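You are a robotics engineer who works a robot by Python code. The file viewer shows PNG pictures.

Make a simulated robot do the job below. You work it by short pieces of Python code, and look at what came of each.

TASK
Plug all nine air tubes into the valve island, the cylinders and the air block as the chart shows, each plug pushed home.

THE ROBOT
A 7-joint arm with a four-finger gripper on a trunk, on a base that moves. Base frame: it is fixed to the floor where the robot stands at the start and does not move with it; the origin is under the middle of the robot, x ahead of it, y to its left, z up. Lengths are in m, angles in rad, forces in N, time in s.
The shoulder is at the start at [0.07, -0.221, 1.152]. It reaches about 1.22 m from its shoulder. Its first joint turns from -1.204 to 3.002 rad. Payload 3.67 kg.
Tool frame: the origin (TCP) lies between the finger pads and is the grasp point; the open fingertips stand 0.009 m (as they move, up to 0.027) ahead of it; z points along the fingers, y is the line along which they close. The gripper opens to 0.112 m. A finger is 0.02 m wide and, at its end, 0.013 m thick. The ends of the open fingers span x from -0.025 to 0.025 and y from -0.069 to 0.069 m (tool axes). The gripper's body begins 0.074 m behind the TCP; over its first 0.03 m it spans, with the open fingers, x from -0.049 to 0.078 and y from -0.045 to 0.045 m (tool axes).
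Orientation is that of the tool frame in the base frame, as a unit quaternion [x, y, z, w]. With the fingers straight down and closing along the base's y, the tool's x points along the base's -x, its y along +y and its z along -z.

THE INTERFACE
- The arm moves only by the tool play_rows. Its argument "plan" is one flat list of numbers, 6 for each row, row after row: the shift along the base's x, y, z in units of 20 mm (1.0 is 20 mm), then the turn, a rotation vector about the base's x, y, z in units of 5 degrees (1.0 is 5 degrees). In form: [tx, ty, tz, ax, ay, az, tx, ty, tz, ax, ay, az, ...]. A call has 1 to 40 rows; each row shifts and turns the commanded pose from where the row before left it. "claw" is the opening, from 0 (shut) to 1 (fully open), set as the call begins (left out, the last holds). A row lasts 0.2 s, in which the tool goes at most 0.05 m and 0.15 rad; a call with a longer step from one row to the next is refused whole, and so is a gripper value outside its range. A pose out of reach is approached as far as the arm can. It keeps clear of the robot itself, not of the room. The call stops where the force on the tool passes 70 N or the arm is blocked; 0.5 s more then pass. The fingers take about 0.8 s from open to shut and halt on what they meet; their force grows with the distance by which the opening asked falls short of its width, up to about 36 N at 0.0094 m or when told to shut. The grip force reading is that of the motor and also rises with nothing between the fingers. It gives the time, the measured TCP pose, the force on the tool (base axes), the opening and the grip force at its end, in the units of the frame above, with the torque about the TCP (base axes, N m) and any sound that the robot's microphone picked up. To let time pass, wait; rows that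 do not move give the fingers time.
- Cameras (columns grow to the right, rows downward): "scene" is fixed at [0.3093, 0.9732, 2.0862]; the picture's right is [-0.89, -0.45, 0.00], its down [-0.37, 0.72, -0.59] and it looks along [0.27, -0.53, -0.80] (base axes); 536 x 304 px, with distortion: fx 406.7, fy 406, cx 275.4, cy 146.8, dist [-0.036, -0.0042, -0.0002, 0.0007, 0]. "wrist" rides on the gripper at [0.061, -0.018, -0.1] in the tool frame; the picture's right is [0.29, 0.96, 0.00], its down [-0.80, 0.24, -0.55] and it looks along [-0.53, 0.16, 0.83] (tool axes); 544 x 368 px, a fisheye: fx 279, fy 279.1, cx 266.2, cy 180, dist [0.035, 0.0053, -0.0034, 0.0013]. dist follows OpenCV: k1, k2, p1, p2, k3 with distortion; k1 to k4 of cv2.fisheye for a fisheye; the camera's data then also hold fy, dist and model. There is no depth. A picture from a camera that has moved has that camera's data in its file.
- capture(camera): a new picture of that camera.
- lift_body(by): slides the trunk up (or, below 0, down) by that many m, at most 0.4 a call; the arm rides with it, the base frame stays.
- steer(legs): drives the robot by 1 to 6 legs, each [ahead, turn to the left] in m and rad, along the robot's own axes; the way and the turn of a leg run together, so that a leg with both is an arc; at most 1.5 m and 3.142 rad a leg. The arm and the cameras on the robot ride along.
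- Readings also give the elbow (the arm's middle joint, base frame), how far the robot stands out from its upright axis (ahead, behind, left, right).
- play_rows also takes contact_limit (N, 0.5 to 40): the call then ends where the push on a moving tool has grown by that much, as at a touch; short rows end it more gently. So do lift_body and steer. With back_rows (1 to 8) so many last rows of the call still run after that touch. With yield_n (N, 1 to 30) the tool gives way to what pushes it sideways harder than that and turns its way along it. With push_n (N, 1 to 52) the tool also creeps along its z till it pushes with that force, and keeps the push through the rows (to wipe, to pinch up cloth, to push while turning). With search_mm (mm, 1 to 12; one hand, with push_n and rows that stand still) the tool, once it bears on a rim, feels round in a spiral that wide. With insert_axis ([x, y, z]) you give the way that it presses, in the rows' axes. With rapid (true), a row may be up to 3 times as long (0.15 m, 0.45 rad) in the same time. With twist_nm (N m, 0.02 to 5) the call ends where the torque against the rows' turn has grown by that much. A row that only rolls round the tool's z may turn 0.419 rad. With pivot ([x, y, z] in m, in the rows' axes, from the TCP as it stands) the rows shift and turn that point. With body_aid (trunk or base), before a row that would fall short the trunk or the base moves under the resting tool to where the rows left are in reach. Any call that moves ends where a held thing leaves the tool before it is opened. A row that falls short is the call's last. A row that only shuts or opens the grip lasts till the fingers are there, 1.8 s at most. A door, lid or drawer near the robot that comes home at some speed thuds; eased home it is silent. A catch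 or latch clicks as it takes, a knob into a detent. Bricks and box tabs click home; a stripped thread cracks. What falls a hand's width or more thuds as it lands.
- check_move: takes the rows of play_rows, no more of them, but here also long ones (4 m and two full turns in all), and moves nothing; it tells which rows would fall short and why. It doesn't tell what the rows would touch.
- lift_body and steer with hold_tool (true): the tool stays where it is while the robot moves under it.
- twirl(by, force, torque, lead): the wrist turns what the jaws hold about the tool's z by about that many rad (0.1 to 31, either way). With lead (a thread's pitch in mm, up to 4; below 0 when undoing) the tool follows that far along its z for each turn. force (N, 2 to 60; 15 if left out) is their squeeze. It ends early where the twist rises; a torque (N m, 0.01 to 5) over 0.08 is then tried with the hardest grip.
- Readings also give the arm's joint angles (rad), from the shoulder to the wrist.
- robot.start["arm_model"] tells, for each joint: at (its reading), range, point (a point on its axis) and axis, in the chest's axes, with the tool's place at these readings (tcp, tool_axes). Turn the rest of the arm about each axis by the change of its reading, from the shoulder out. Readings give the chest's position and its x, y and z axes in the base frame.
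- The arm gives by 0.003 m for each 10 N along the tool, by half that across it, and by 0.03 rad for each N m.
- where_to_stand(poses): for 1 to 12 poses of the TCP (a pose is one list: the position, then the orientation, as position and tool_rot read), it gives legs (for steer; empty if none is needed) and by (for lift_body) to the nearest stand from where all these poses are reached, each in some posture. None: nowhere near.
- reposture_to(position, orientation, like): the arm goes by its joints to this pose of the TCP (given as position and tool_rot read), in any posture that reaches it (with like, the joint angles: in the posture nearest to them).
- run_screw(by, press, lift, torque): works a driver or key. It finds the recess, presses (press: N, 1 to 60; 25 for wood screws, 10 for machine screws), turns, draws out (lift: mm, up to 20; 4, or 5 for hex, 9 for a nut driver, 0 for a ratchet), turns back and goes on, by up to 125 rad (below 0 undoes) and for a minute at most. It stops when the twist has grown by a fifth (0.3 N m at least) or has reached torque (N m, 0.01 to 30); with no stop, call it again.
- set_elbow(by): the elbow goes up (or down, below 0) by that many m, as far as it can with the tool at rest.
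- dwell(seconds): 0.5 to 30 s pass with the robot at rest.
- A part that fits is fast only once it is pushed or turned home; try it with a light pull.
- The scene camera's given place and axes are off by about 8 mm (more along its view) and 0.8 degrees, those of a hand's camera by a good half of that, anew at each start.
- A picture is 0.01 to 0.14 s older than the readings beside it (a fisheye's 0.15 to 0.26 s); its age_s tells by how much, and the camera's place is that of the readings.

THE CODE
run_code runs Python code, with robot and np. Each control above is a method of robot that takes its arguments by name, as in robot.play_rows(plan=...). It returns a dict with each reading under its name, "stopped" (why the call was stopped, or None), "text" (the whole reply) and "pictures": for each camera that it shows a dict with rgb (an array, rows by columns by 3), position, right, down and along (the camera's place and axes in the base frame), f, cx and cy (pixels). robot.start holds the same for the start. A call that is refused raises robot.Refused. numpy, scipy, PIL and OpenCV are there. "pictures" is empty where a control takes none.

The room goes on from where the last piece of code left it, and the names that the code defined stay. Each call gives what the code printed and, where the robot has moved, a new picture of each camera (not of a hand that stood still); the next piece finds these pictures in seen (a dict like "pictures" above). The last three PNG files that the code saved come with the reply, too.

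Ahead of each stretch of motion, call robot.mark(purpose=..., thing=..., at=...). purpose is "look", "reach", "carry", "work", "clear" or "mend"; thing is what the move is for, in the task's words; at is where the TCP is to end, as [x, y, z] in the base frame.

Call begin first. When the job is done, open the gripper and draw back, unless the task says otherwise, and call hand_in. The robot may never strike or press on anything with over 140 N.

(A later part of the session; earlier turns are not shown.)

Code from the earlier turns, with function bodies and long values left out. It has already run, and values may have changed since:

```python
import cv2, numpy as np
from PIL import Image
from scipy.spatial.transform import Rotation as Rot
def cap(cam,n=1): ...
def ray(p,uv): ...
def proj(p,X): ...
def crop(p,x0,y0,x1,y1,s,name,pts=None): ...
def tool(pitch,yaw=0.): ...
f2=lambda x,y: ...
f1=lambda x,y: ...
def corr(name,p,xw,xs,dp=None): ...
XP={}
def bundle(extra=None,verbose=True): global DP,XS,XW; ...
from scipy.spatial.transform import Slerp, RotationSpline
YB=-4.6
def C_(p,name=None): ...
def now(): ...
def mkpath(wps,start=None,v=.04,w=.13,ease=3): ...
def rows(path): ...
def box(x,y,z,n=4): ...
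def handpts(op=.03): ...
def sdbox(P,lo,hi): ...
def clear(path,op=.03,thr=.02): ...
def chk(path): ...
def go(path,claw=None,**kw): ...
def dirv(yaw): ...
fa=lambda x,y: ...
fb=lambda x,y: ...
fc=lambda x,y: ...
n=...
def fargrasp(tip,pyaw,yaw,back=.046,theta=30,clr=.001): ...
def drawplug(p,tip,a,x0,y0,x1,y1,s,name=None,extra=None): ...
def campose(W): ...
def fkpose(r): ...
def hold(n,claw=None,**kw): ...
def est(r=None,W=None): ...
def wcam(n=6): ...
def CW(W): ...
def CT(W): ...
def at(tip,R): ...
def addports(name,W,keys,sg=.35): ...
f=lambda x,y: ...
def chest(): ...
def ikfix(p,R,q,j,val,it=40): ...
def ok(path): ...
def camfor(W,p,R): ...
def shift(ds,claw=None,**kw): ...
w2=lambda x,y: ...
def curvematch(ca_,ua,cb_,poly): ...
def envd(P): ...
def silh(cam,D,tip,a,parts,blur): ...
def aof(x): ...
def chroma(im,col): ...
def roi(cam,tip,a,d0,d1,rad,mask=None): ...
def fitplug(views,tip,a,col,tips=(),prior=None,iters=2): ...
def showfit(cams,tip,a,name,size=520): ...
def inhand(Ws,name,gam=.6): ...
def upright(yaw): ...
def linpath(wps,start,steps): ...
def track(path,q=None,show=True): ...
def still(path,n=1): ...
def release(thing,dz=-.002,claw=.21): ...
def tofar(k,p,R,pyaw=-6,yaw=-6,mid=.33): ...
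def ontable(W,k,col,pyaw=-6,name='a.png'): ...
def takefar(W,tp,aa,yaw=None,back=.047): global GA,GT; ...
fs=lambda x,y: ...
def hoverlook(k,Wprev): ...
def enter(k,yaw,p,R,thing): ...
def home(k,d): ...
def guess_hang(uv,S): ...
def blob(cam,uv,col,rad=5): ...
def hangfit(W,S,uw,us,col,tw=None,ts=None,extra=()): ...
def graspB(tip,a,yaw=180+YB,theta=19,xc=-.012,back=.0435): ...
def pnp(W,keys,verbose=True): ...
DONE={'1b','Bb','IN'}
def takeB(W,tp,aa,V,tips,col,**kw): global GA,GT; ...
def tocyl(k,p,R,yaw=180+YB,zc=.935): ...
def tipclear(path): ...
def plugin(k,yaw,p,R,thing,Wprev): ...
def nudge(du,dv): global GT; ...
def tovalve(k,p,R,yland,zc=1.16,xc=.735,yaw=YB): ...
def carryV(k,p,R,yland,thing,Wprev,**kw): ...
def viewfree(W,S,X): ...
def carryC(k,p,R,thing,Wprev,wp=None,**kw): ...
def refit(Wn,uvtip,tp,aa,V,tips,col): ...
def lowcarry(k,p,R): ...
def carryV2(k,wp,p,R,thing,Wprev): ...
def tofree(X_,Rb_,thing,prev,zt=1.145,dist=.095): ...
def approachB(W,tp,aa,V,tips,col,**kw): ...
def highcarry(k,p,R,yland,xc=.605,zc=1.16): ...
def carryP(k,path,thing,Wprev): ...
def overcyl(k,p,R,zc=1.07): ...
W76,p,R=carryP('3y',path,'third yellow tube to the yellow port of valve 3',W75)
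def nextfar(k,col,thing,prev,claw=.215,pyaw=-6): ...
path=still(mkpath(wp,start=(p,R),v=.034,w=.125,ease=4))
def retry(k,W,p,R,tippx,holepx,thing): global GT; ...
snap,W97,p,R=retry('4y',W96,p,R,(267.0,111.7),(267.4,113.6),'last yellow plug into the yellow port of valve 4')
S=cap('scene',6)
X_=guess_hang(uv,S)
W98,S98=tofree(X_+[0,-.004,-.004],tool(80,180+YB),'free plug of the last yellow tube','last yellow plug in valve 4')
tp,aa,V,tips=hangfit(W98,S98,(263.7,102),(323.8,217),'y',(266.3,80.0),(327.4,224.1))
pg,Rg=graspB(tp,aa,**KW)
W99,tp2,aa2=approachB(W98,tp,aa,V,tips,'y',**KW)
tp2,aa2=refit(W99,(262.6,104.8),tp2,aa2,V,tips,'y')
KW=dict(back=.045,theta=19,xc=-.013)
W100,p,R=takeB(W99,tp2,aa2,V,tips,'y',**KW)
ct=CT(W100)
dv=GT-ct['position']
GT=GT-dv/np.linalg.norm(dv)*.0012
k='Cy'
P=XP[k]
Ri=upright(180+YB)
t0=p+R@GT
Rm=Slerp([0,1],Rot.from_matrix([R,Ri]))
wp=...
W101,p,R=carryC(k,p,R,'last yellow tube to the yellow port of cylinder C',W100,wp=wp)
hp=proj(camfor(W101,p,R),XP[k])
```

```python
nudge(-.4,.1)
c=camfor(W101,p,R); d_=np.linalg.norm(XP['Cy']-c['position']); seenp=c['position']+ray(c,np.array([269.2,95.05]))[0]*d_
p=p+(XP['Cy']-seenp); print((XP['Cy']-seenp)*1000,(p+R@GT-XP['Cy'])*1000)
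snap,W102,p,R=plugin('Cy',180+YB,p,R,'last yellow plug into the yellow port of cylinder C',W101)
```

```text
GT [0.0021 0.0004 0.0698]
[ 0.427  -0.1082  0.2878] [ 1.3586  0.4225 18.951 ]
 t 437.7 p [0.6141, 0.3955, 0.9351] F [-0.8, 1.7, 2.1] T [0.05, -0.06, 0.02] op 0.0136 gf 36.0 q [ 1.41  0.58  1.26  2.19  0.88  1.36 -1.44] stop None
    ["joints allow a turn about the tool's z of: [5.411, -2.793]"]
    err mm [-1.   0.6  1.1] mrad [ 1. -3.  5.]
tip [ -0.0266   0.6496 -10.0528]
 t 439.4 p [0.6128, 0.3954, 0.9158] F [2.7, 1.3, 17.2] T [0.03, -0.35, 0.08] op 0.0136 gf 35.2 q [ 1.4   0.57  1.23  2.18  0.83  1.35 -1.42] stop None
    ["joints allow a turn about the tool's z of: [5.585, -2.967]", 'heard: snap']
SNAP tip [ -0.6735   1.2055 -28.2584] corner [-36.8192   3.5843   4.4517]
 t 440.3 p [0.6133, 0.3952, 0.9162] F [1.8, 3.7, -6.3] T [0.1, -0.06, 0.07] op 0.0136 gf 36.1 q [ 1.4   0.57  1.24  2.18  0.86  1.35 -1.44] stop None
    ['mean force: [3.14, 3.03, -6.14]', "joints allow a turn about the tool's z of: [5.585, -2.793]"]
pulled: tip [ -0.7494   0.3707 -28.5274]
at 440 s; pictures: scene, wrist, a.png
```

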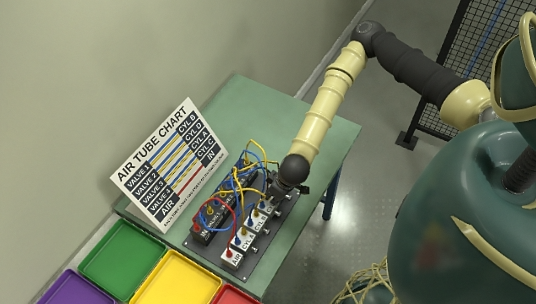

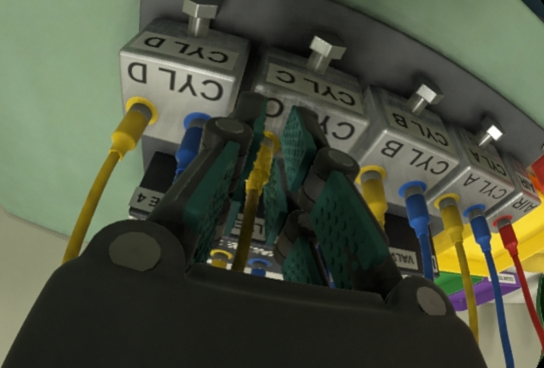

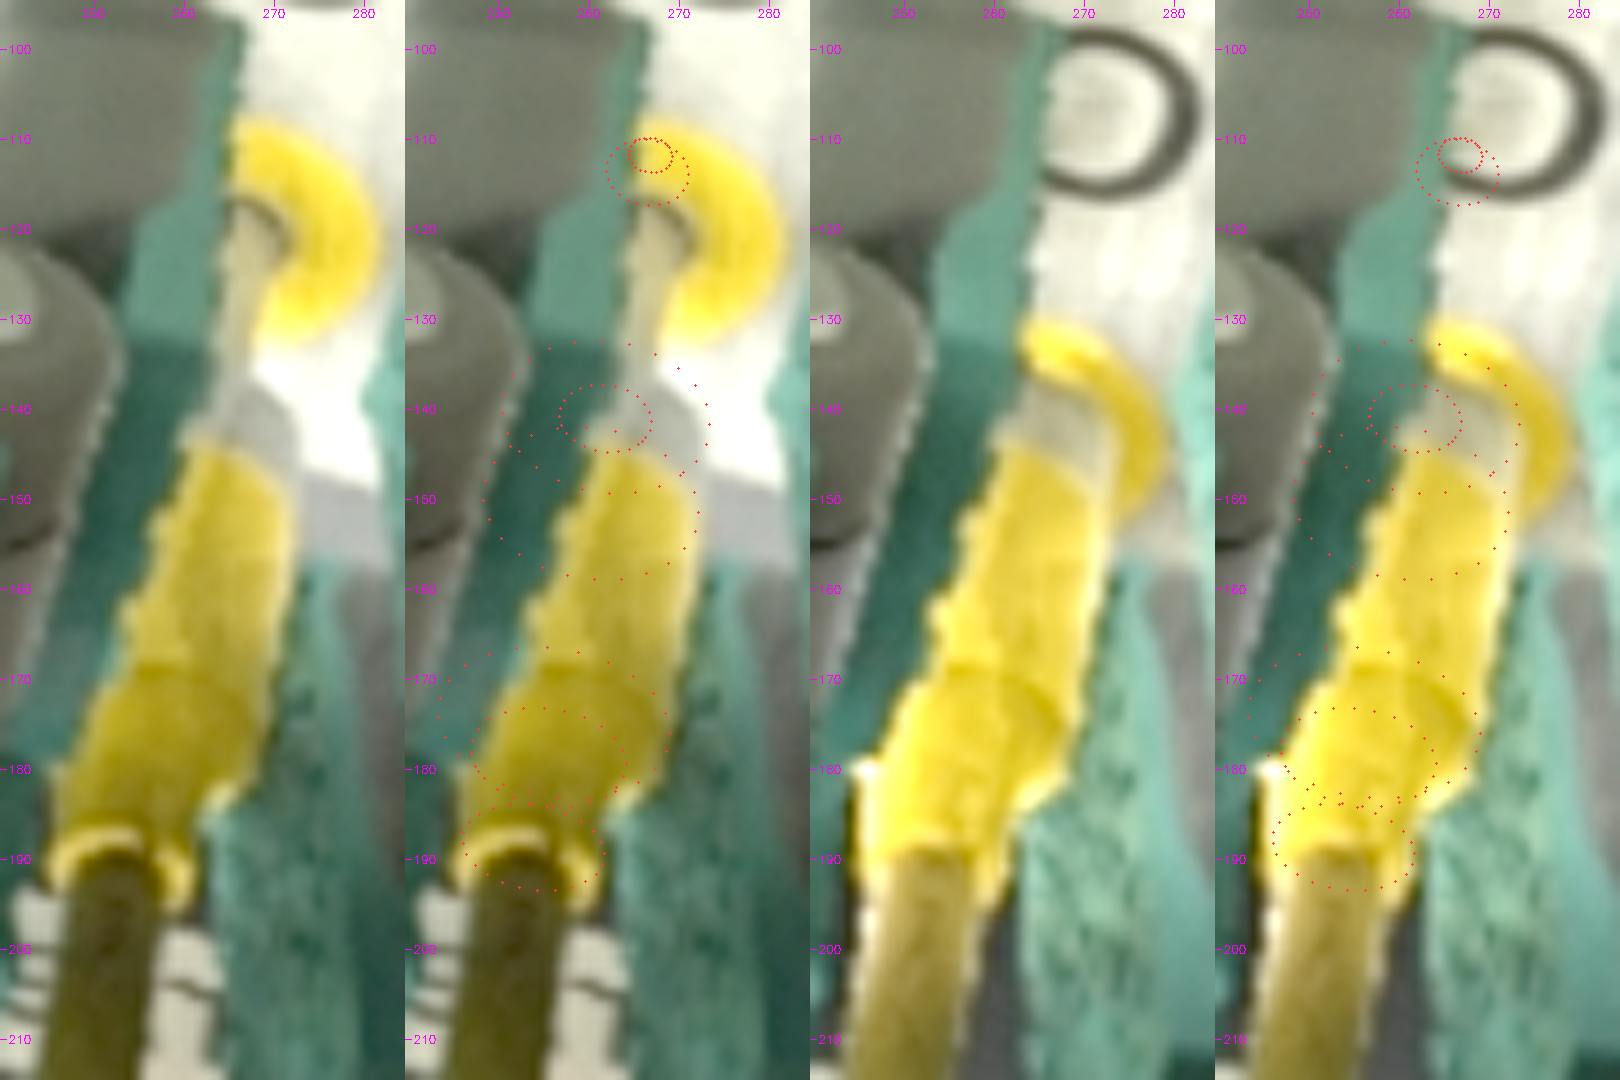

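```python
release('last yellow tube',claw=.21)
p,R=est()
pe=p+[-.16,-.05,.17]
robot.mark(purpose='clear',thing='air tubes',at=[float(v) for v in pe])
path=mkpath([(p+[-.035,0,.05],R),(p+[-.085,-.008,.10],R),(pe,R)],start=(p,R),v=.03); clear(path,op=.026,thr=.012); track(path); assert ok(path)
n=int(np.argmax(path[0][:,0]<p[0]-.07)); print(n,len(path[0]))
r=go((path[0][:n+1],path[1][:n+1]))
Wm=wcam(3)
r=go(still((path[0][n:],path[1][n:])),claw=1.0)
We=wcam(3); S=cap('scene',8)
crop(S,100,80,340,304,6,'a.png'); crop(Wm,0,0,544,368,3,'b.png'); crop(We,0,0,544,368,3,'c.png'); print(len(DONE),sorted(DONE))
```

```text
t 441.0 p [0.6128, 0.3936, 0.9167] F [-0.3, -0.3, 0.1] T [0.01, -0.02, -0.01] op 0.0233 gf 0.0 q [ 1.4   0.57  1.24  2.18  0.85  1.35 -1.44] stop None
    ["joints allow a turn about the tool's z of: [5.585, -2.793]"]
rows 11 {('tips', 'cyl'): (0.0049, 0)}
q min [ 1.4   0.57  1.24  2.2   0.86  1.37 -1.43] max [ 1.58  0.73  1.37  2.65  1.08  1.59 -1.25] end [ 1.58  0.73  1.37  2.65  1.08  1.59 -1.25]
would fall short: row 8, 9, 10, 11 (row 8: joint 4 at its end (1 is at the shoulder); short by 0.02 m and 0.0 rad; the last pose is in reach with the trunk moved by -0.3 m; with body_aid the robot looks for a place from which the rows are in reach)
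Traceback (most recent call last):
  File "code137", line 5, in <module>
    path=mkpath([(p+[-.035,0,.05],R),(p+[-.085,-.008,.10],R),(pe,R)],start=(p,R),v=.03); clear(path,op=.026,thr=.012); track(path); assert ok(path)
                                                                                                                                           ~~^^^^^^
AssertionError
at 441 s; pictures: scene, wrist
```

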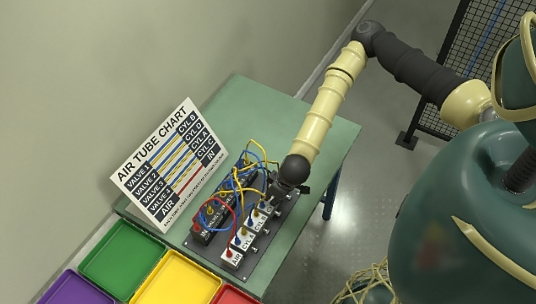

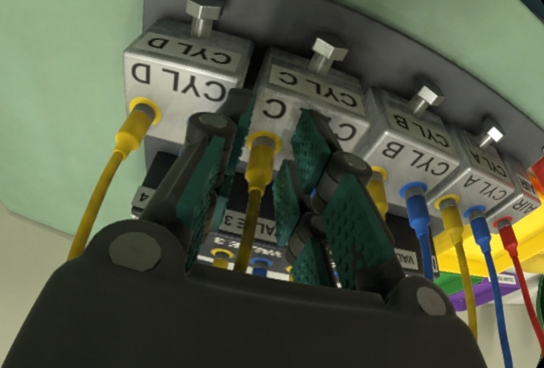

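```python
p,R=est()
pe=np.array([.495,.35,1.075]); Re=tool(88,172)
robot.mark(purpose='clear',thing='air tubes',at=[float(v) for v in pe])
path=mkpath([(p+[-.035,0,.05],R),(p+[-.08,-.01,.10],tool(98,174)),(pe,Re)],start=(p,R),v=.03); clear(path,op=.026,thr=.012); track(path); assert ok(path)
n=int(np.argmax(path[0][:,0]<p[0]-.07)); print(n,len(path[0]))
r=go((path[0][:n+1],path[1][:n+1]))
Wm=wcam(3)
r=go(still((path[0][n:],path[1][n:])),claw=1.0)
We=wcam(3); S=cap('scene',8)
crop(S,100,80,340,304,6,'a.png'); crop(Wm,0,0,544,368,3,'b.png'); crop(We,0,0,544,368,3,'c.png'); print(len(DONE),sorted(DONE))
```

```text
rows 9 {('tips', 'cyl'): (0.0049, 0)}
q min [ 1.4   0.57  1.24  2.2   0.86  1.37 -1.47] max [ 1.56  0.74  1.44  2.4   1.5   1.48 -1.39] end [ 1.56  0.74  1.44  2.4   1.5   1.48 -1.47]
5 10
 t 443.1 p [0.5388, 0.3852, 1.01] F [0.4, 0.4, -0.3] T [0.02, -0.03, -0.01] op 0.0233 gf 0.1 q [ 1.48  0.63  1.34  2.35  1.15  1.45 -1.4 ] stop None
    ["joints allow a turn about the tool's z of: [4.712, -1.745]"]
    err mm [-0.6 -0.6  1.6] mrad [-0.  0. -3.]
 t 444.5 p [0.4967, 0.3484, 1.0753] F [0.7, -0.3, -0.6] T [0.0, 0.0, -0.03] op 0.1116 gf 0.1 q [ 1.57  0.75  1.43  2.4   1.51  1.47 -1.47] stop None
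    ["joints allow a turn about the tool's z of: [4.363, -1.396]"]
    err mm [ 1.7 -1.6  0.3] mrad [ 4.  3. -5.]
18 ['1b', '1y', '2b', '2y', '3b', '3y', '4b', '4y', 'AIR', 'Ab', 'Ay', 'Bb', 'By', 'Cb', 'Cy', 'Db', 'Dy', 'IN']
at 444 s; pictures: scene, wrist, a.png, b.png, c.png
```

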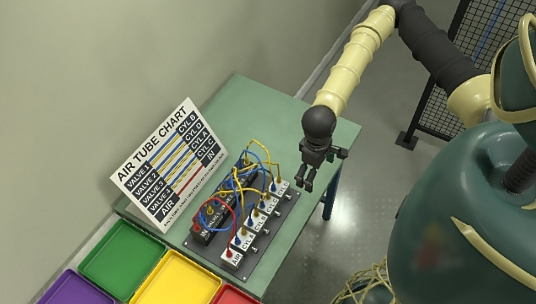

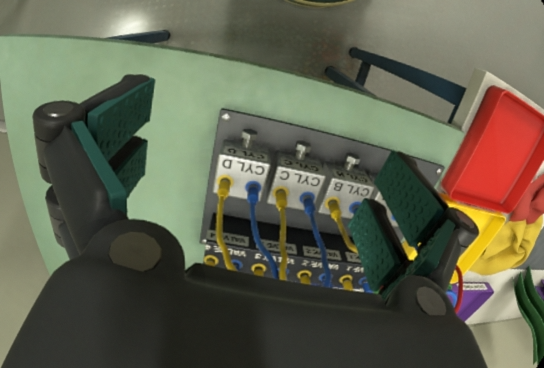

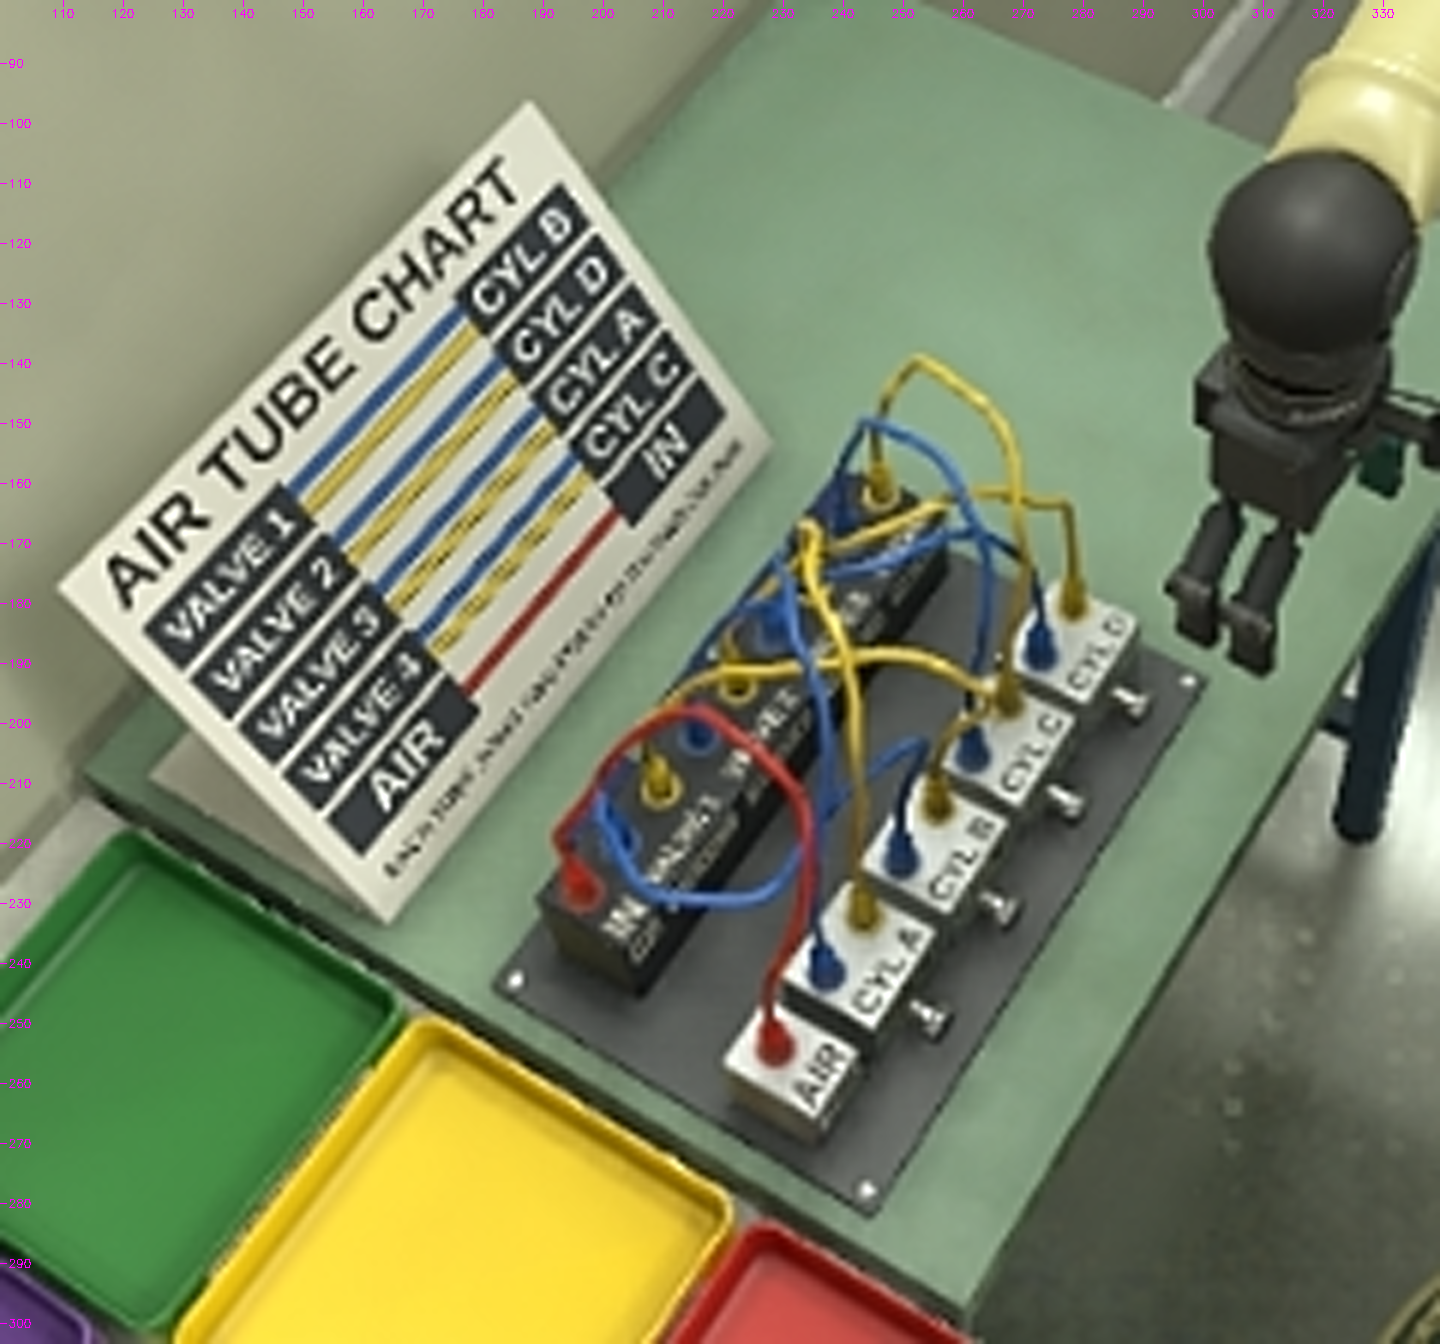

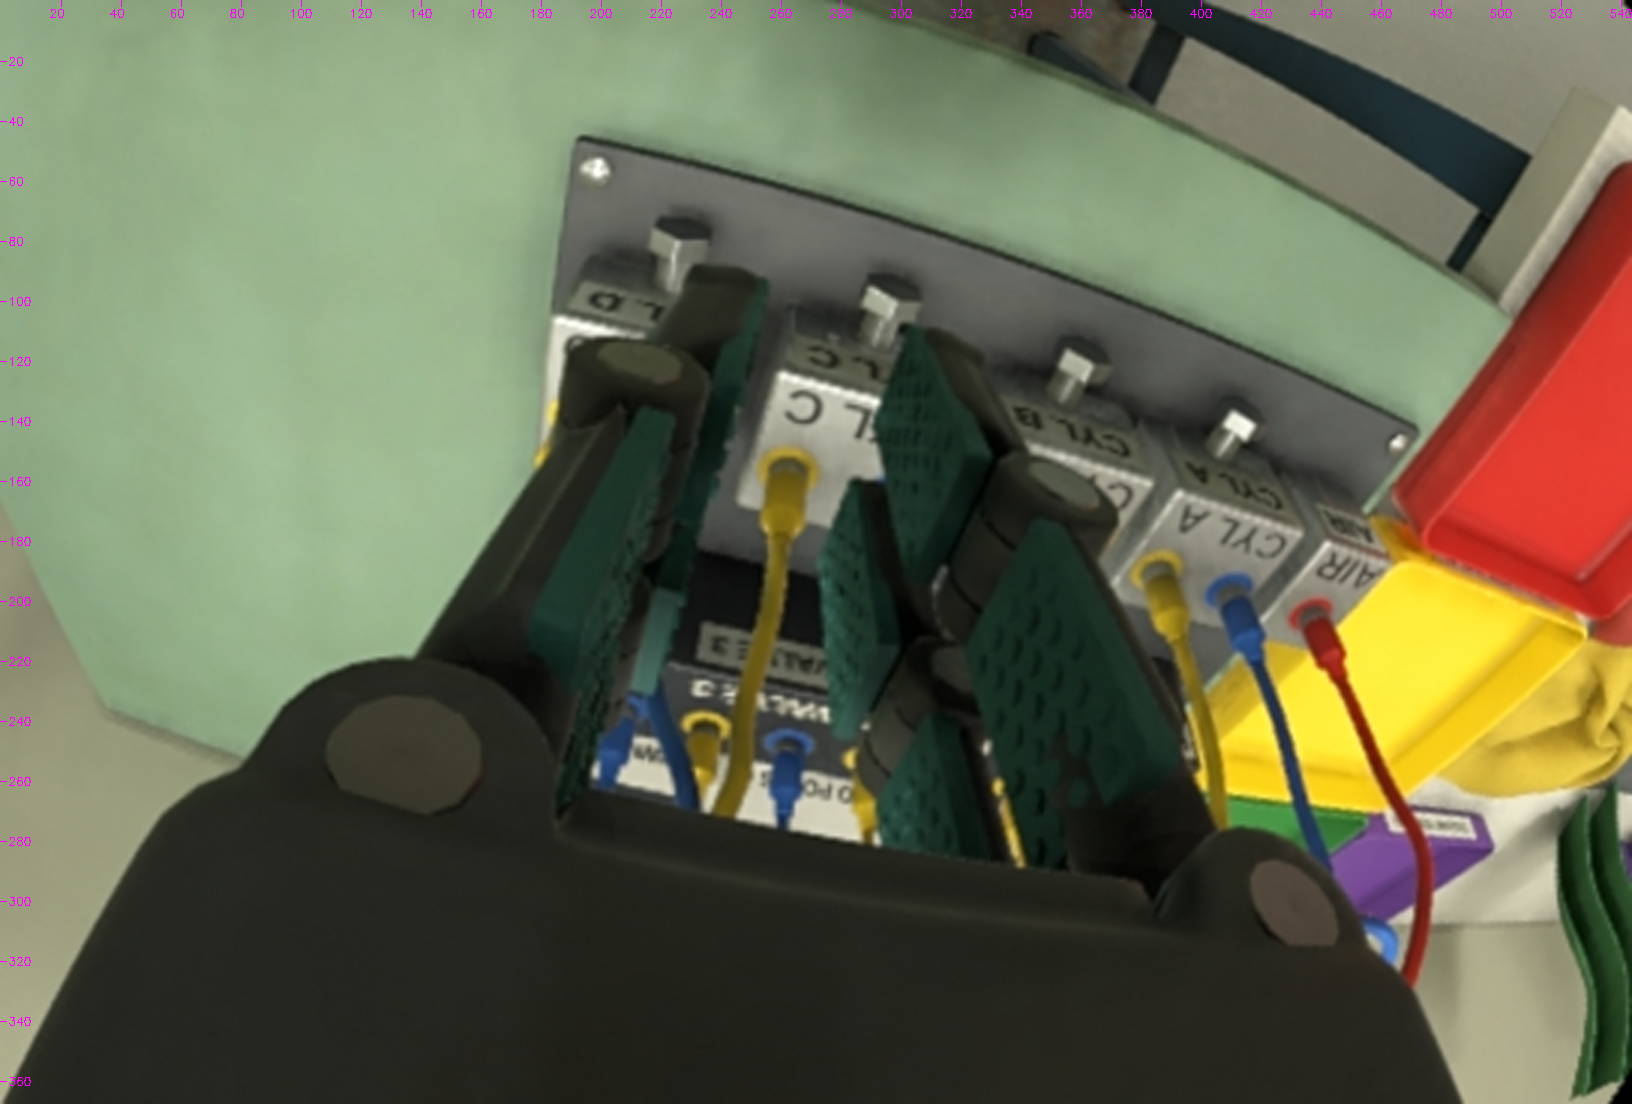

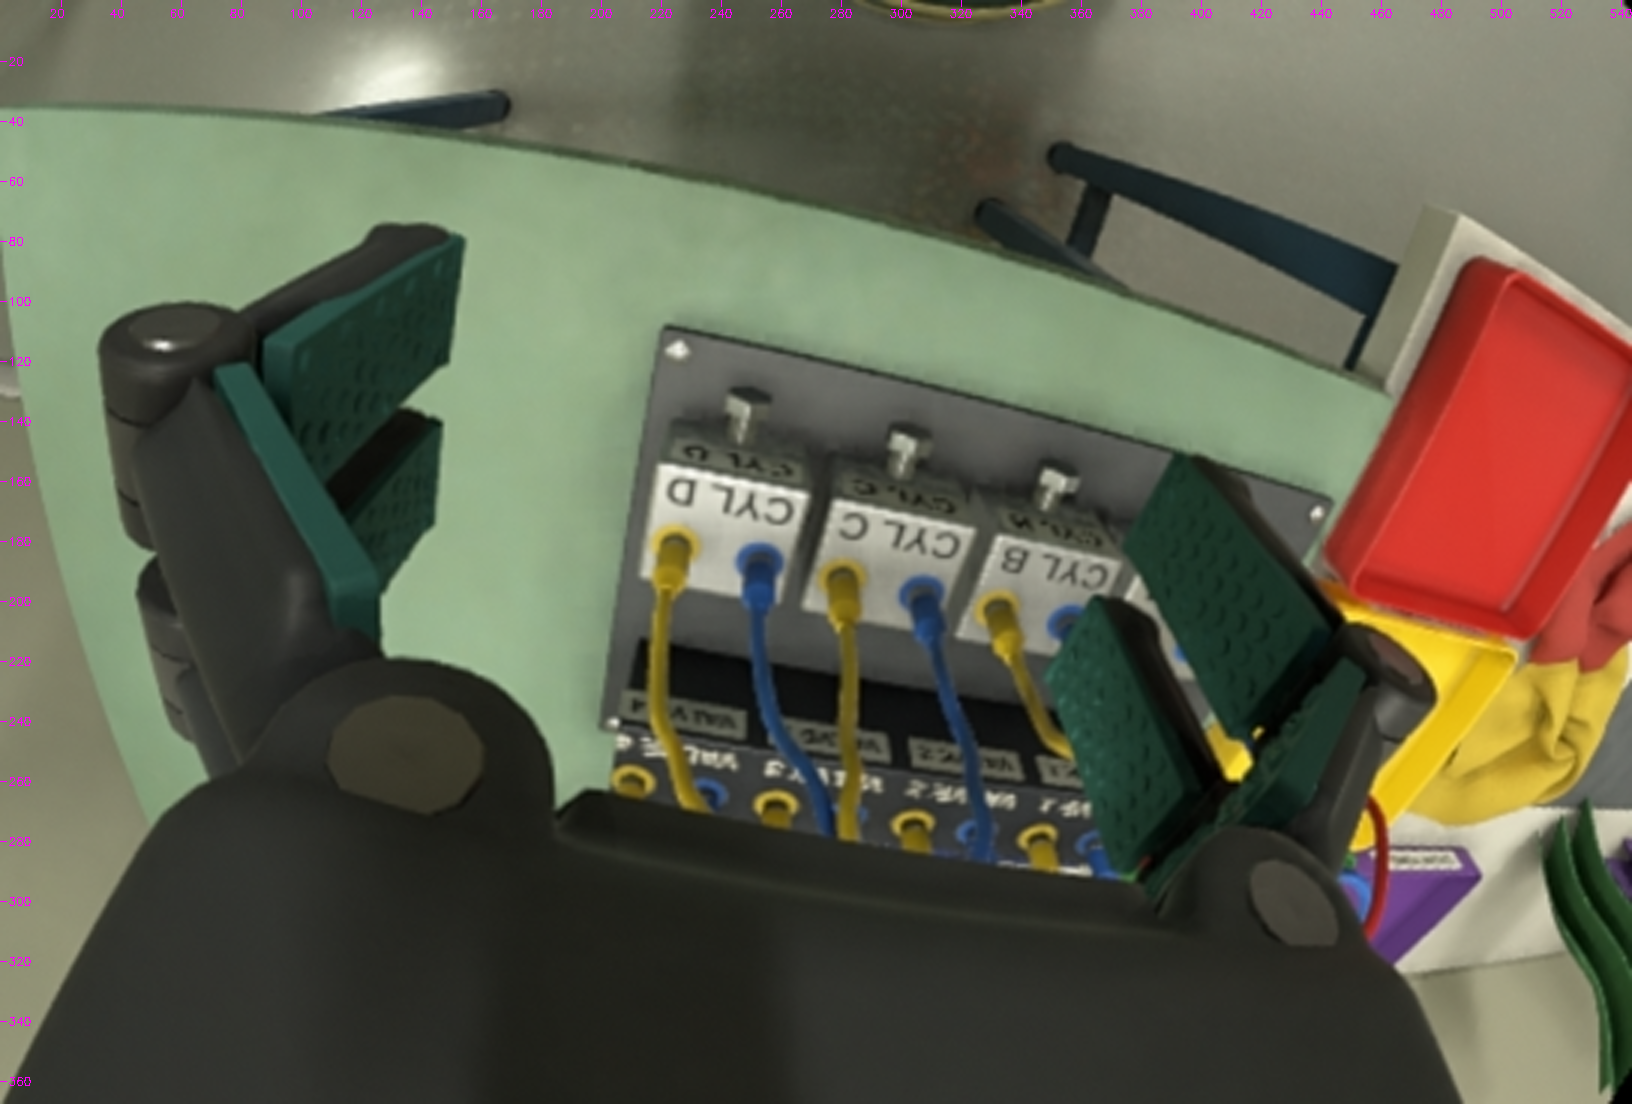

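```python
def ov(c,im,box,s,keys):
    x0,y0,x1,y1=box; o=cv2.resize(im[y0:y1,x0:x1],None,fx=s,fy=s,interpolation=cv2.INTER_CUBIC).copy()
    for k in keys:
        for h,rr in ((.0005,.007),(.027,.007)):
            a=np.linspace(0,2*np.pi,20,endpoint=False); X=XP[k]+np.c_[rr*np.cos(a),rr*np.sin(a),np.full(20,h)]
            for u,v in proj(c,X): cv2.circle(o,(int((u-x0+.5)*s),int((v-y0+.5)*s)),1,(255,0,255),-1)
    return o
vk=['IN','1b','1y','2b','2y','3b','3y','4b','4y']; ck=['AIR','Ab','Ay','Bb','By','Cb','Cy','Db','Dy']
Image.fromarray(ov(C_(S),S['rgb'],(185,145,295,265),11,vk+ck)).save('a.png')
Image.fromarray(np.vstack([ov(CW(W76),W76['rgb'],(0,10,260,130),6,vk[:6]),ov(CW(W97),W97['rgb'],(0,70,260,190),6,vk[2:8])])).save('b.png')
Image.fromarray(np.vstack([ov(CW(W101),W101['rgb'],(270,90,530,220),6,ck[:6]),ov(CW(We),We['rgb'],(200,160,460,290),6,vk[1:]+ck[3:])])).save('c.png')
```

```text
at 444 s; pictures: a.png, b.png, c.png
```

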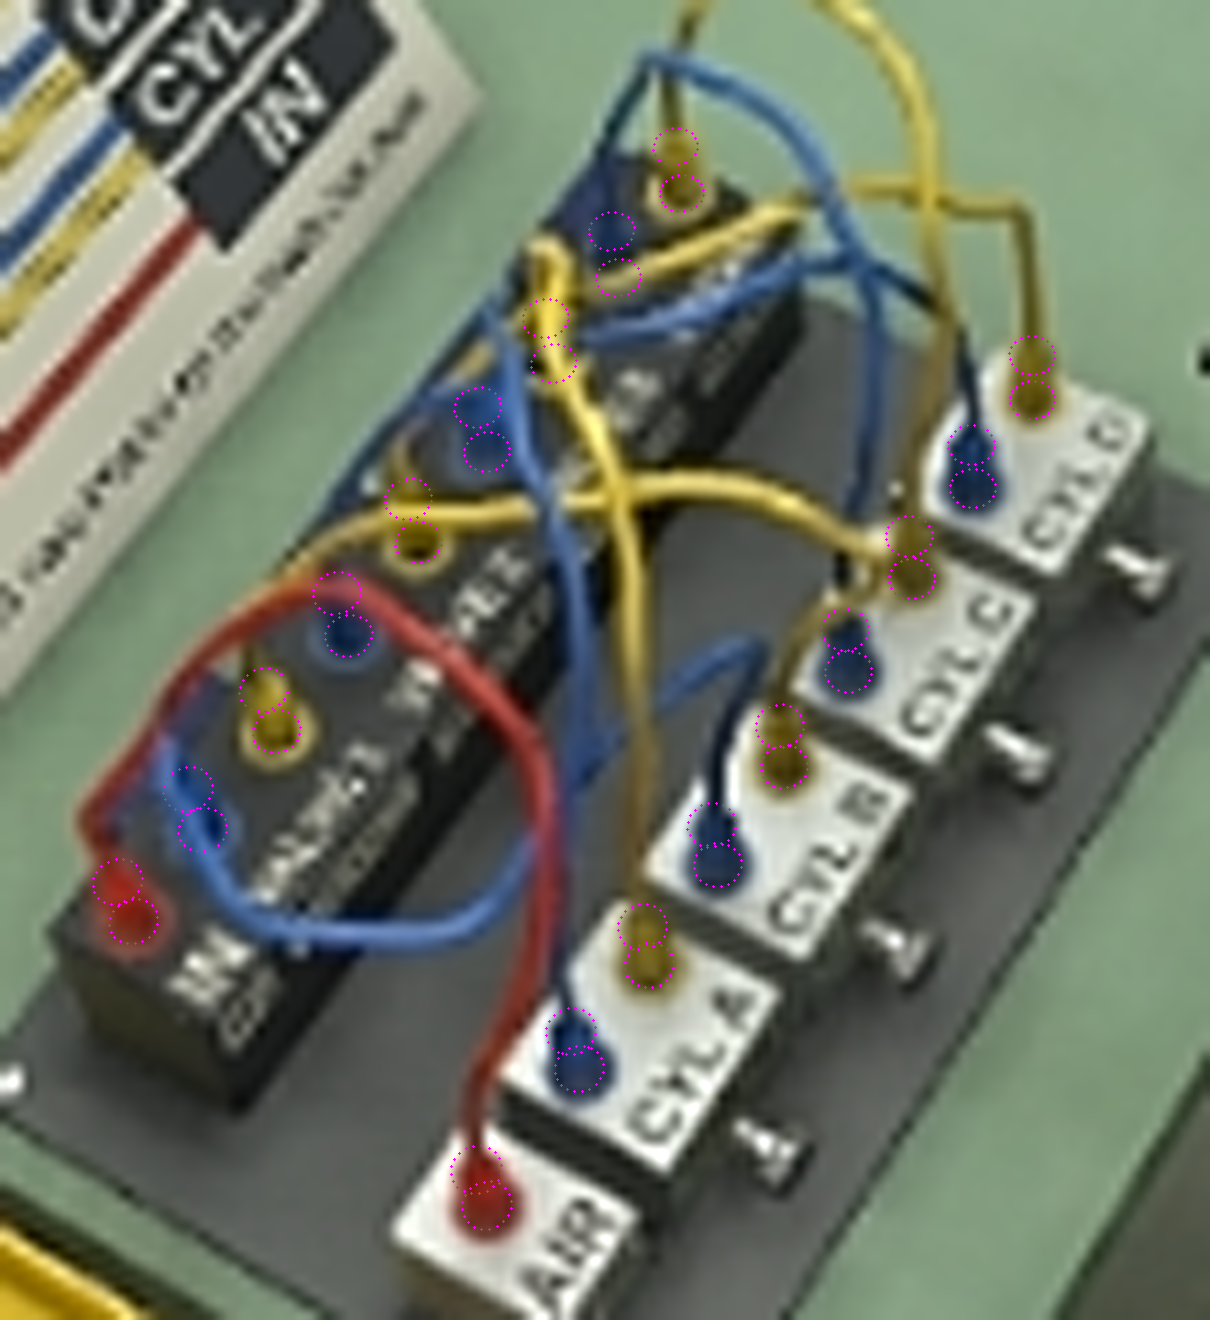

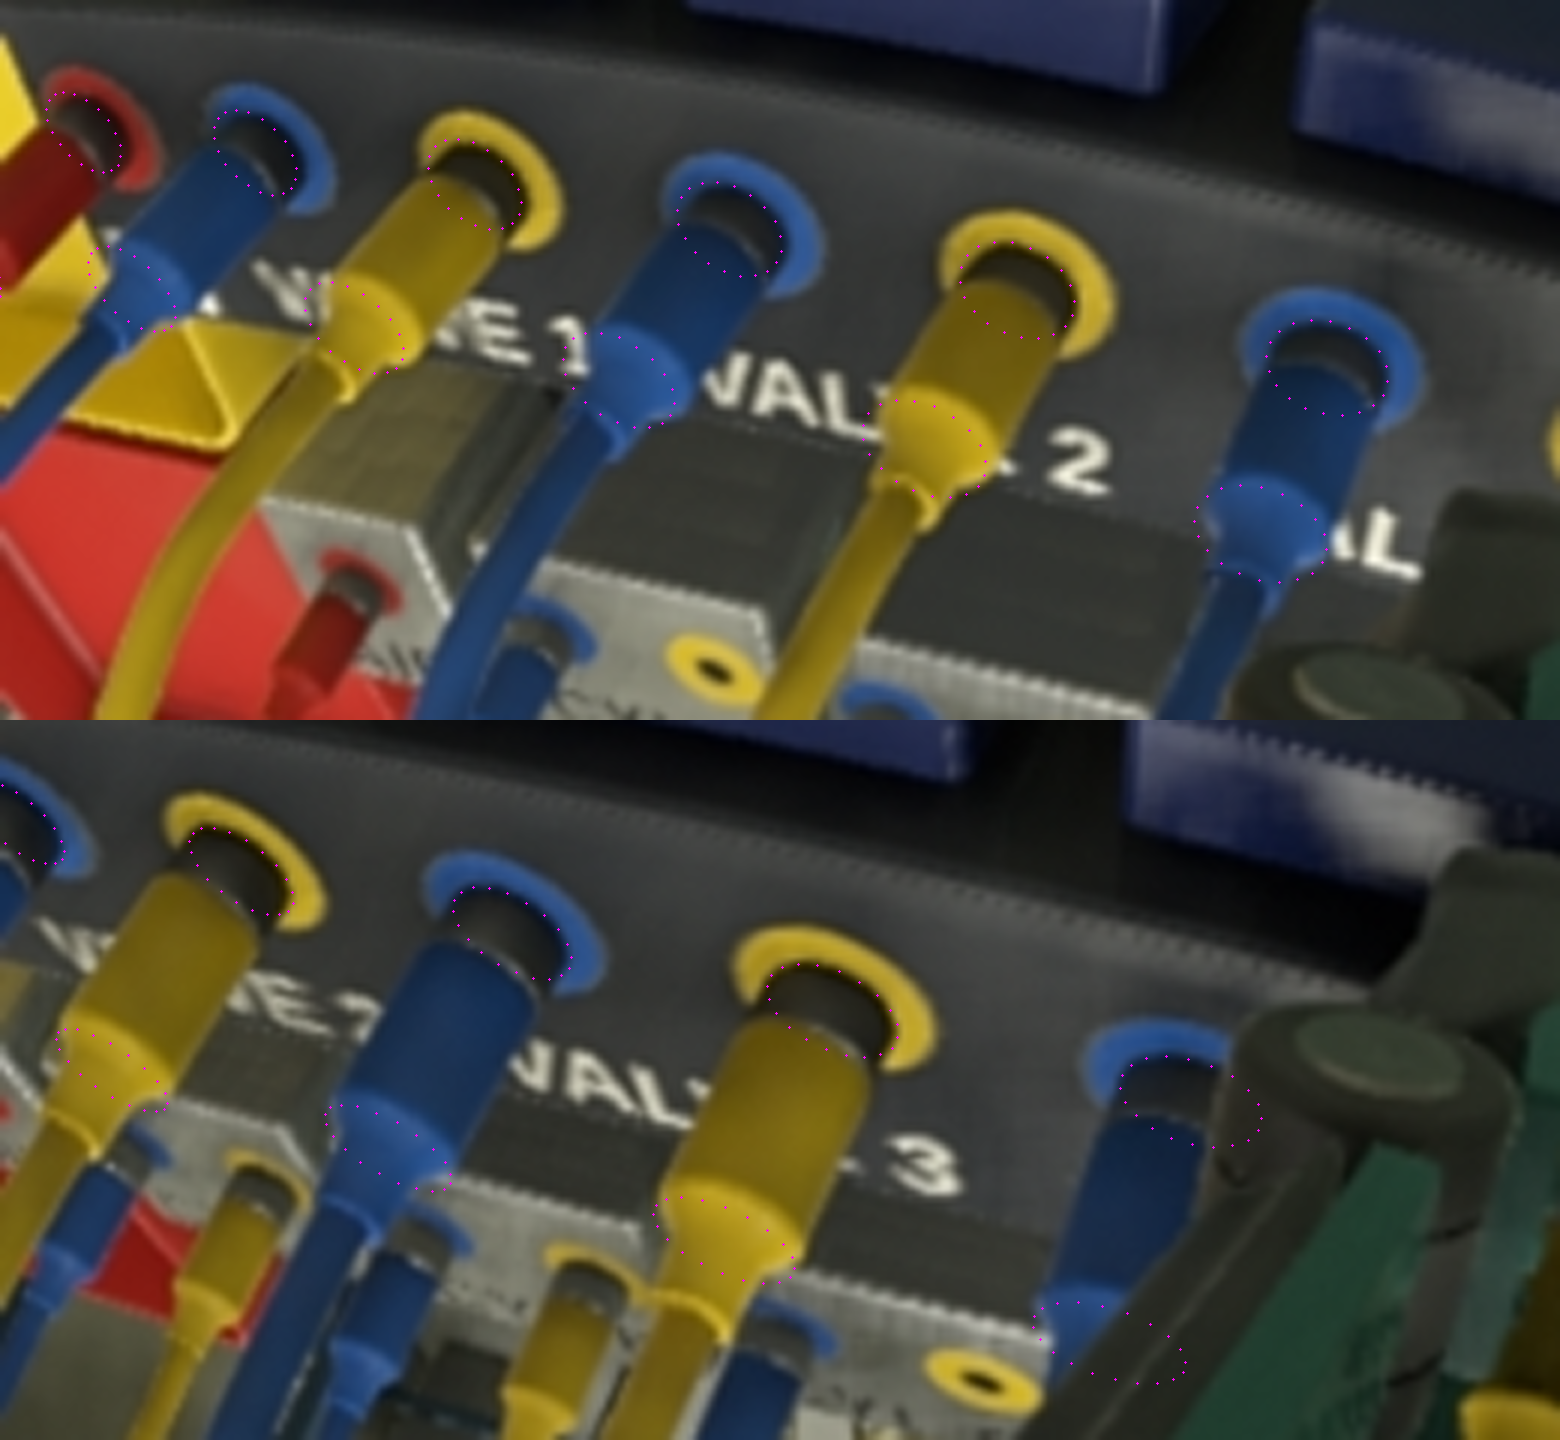

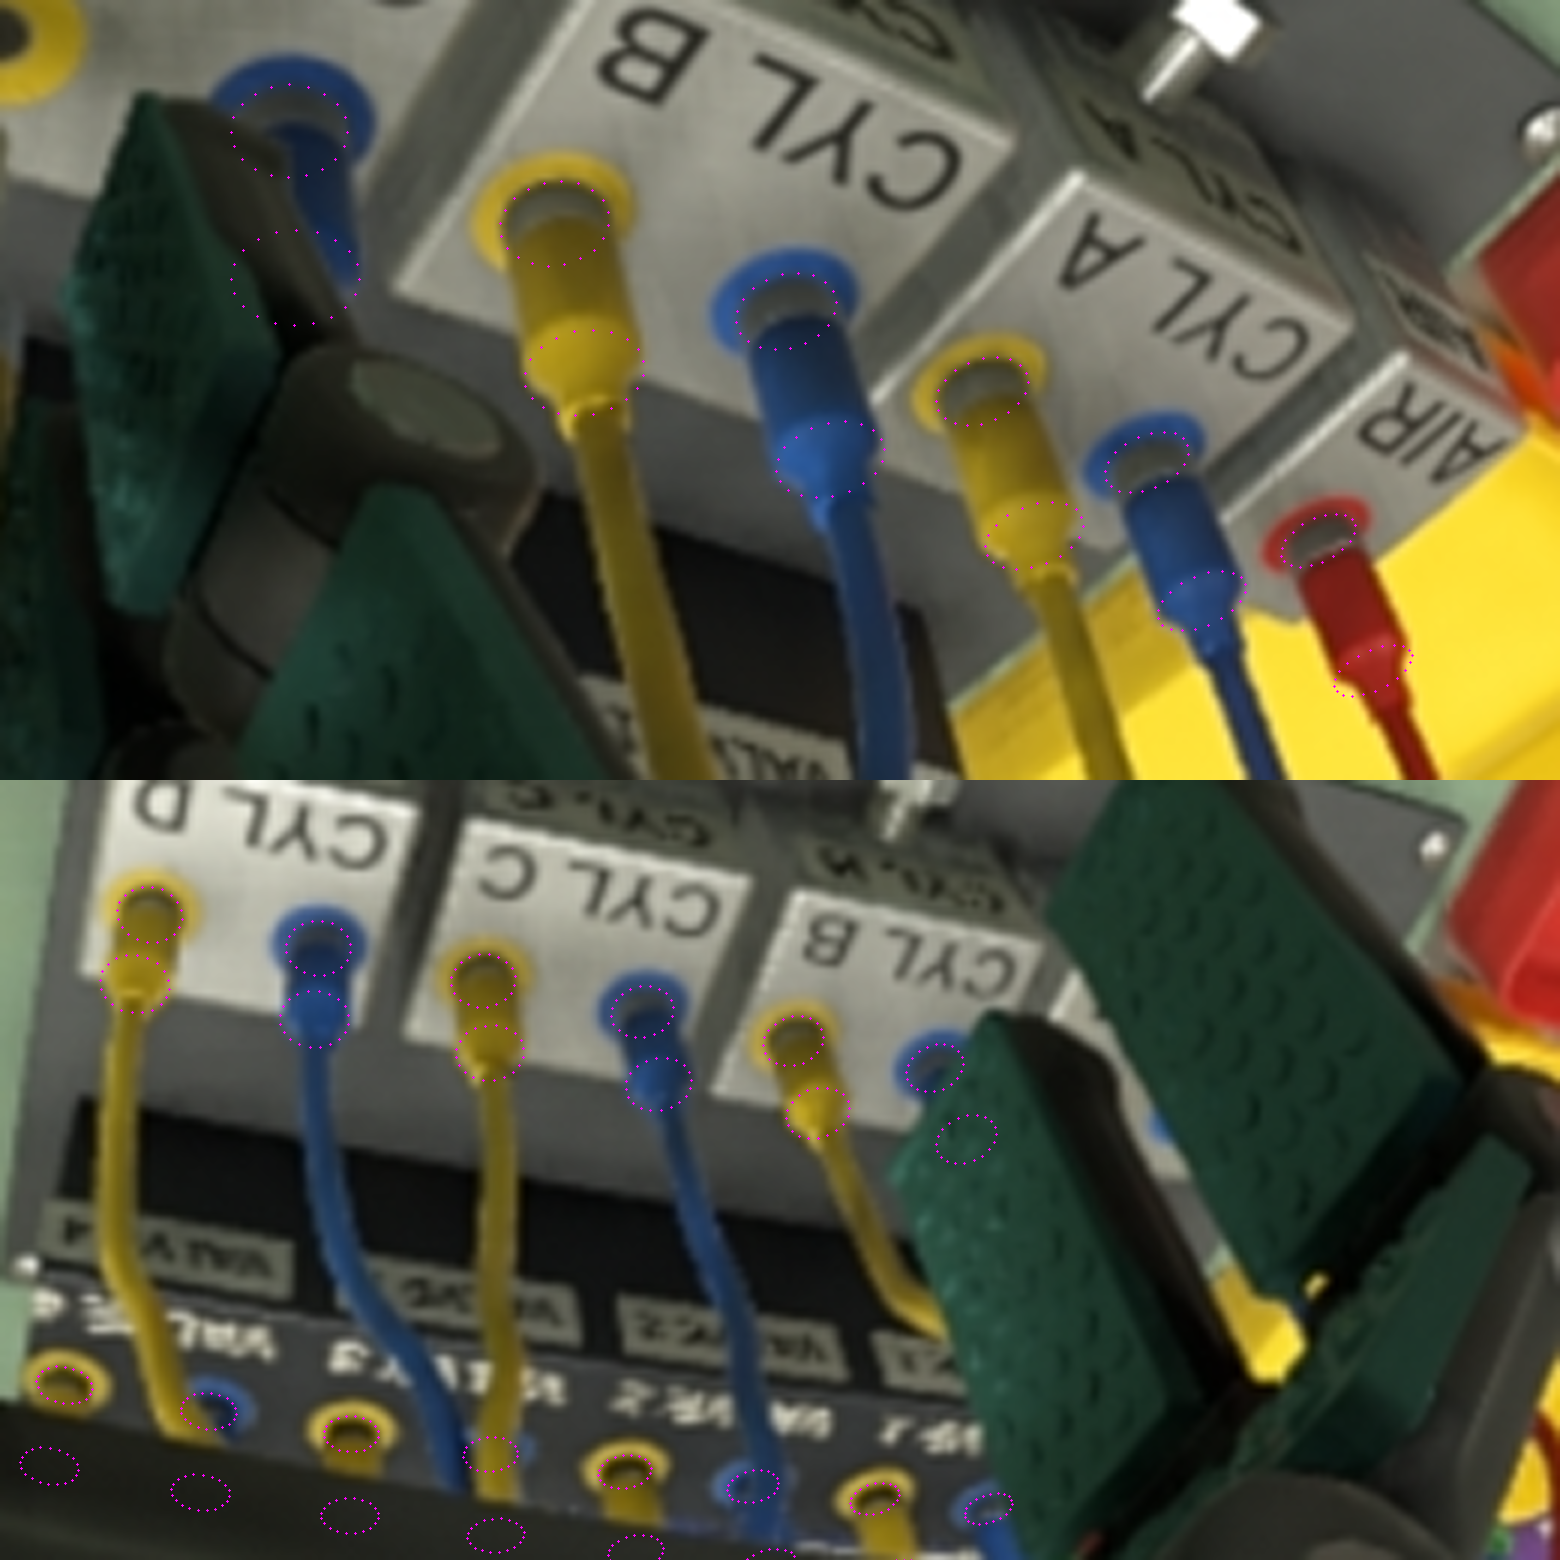

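Request:
hand_in()

```text
Handed in.
```

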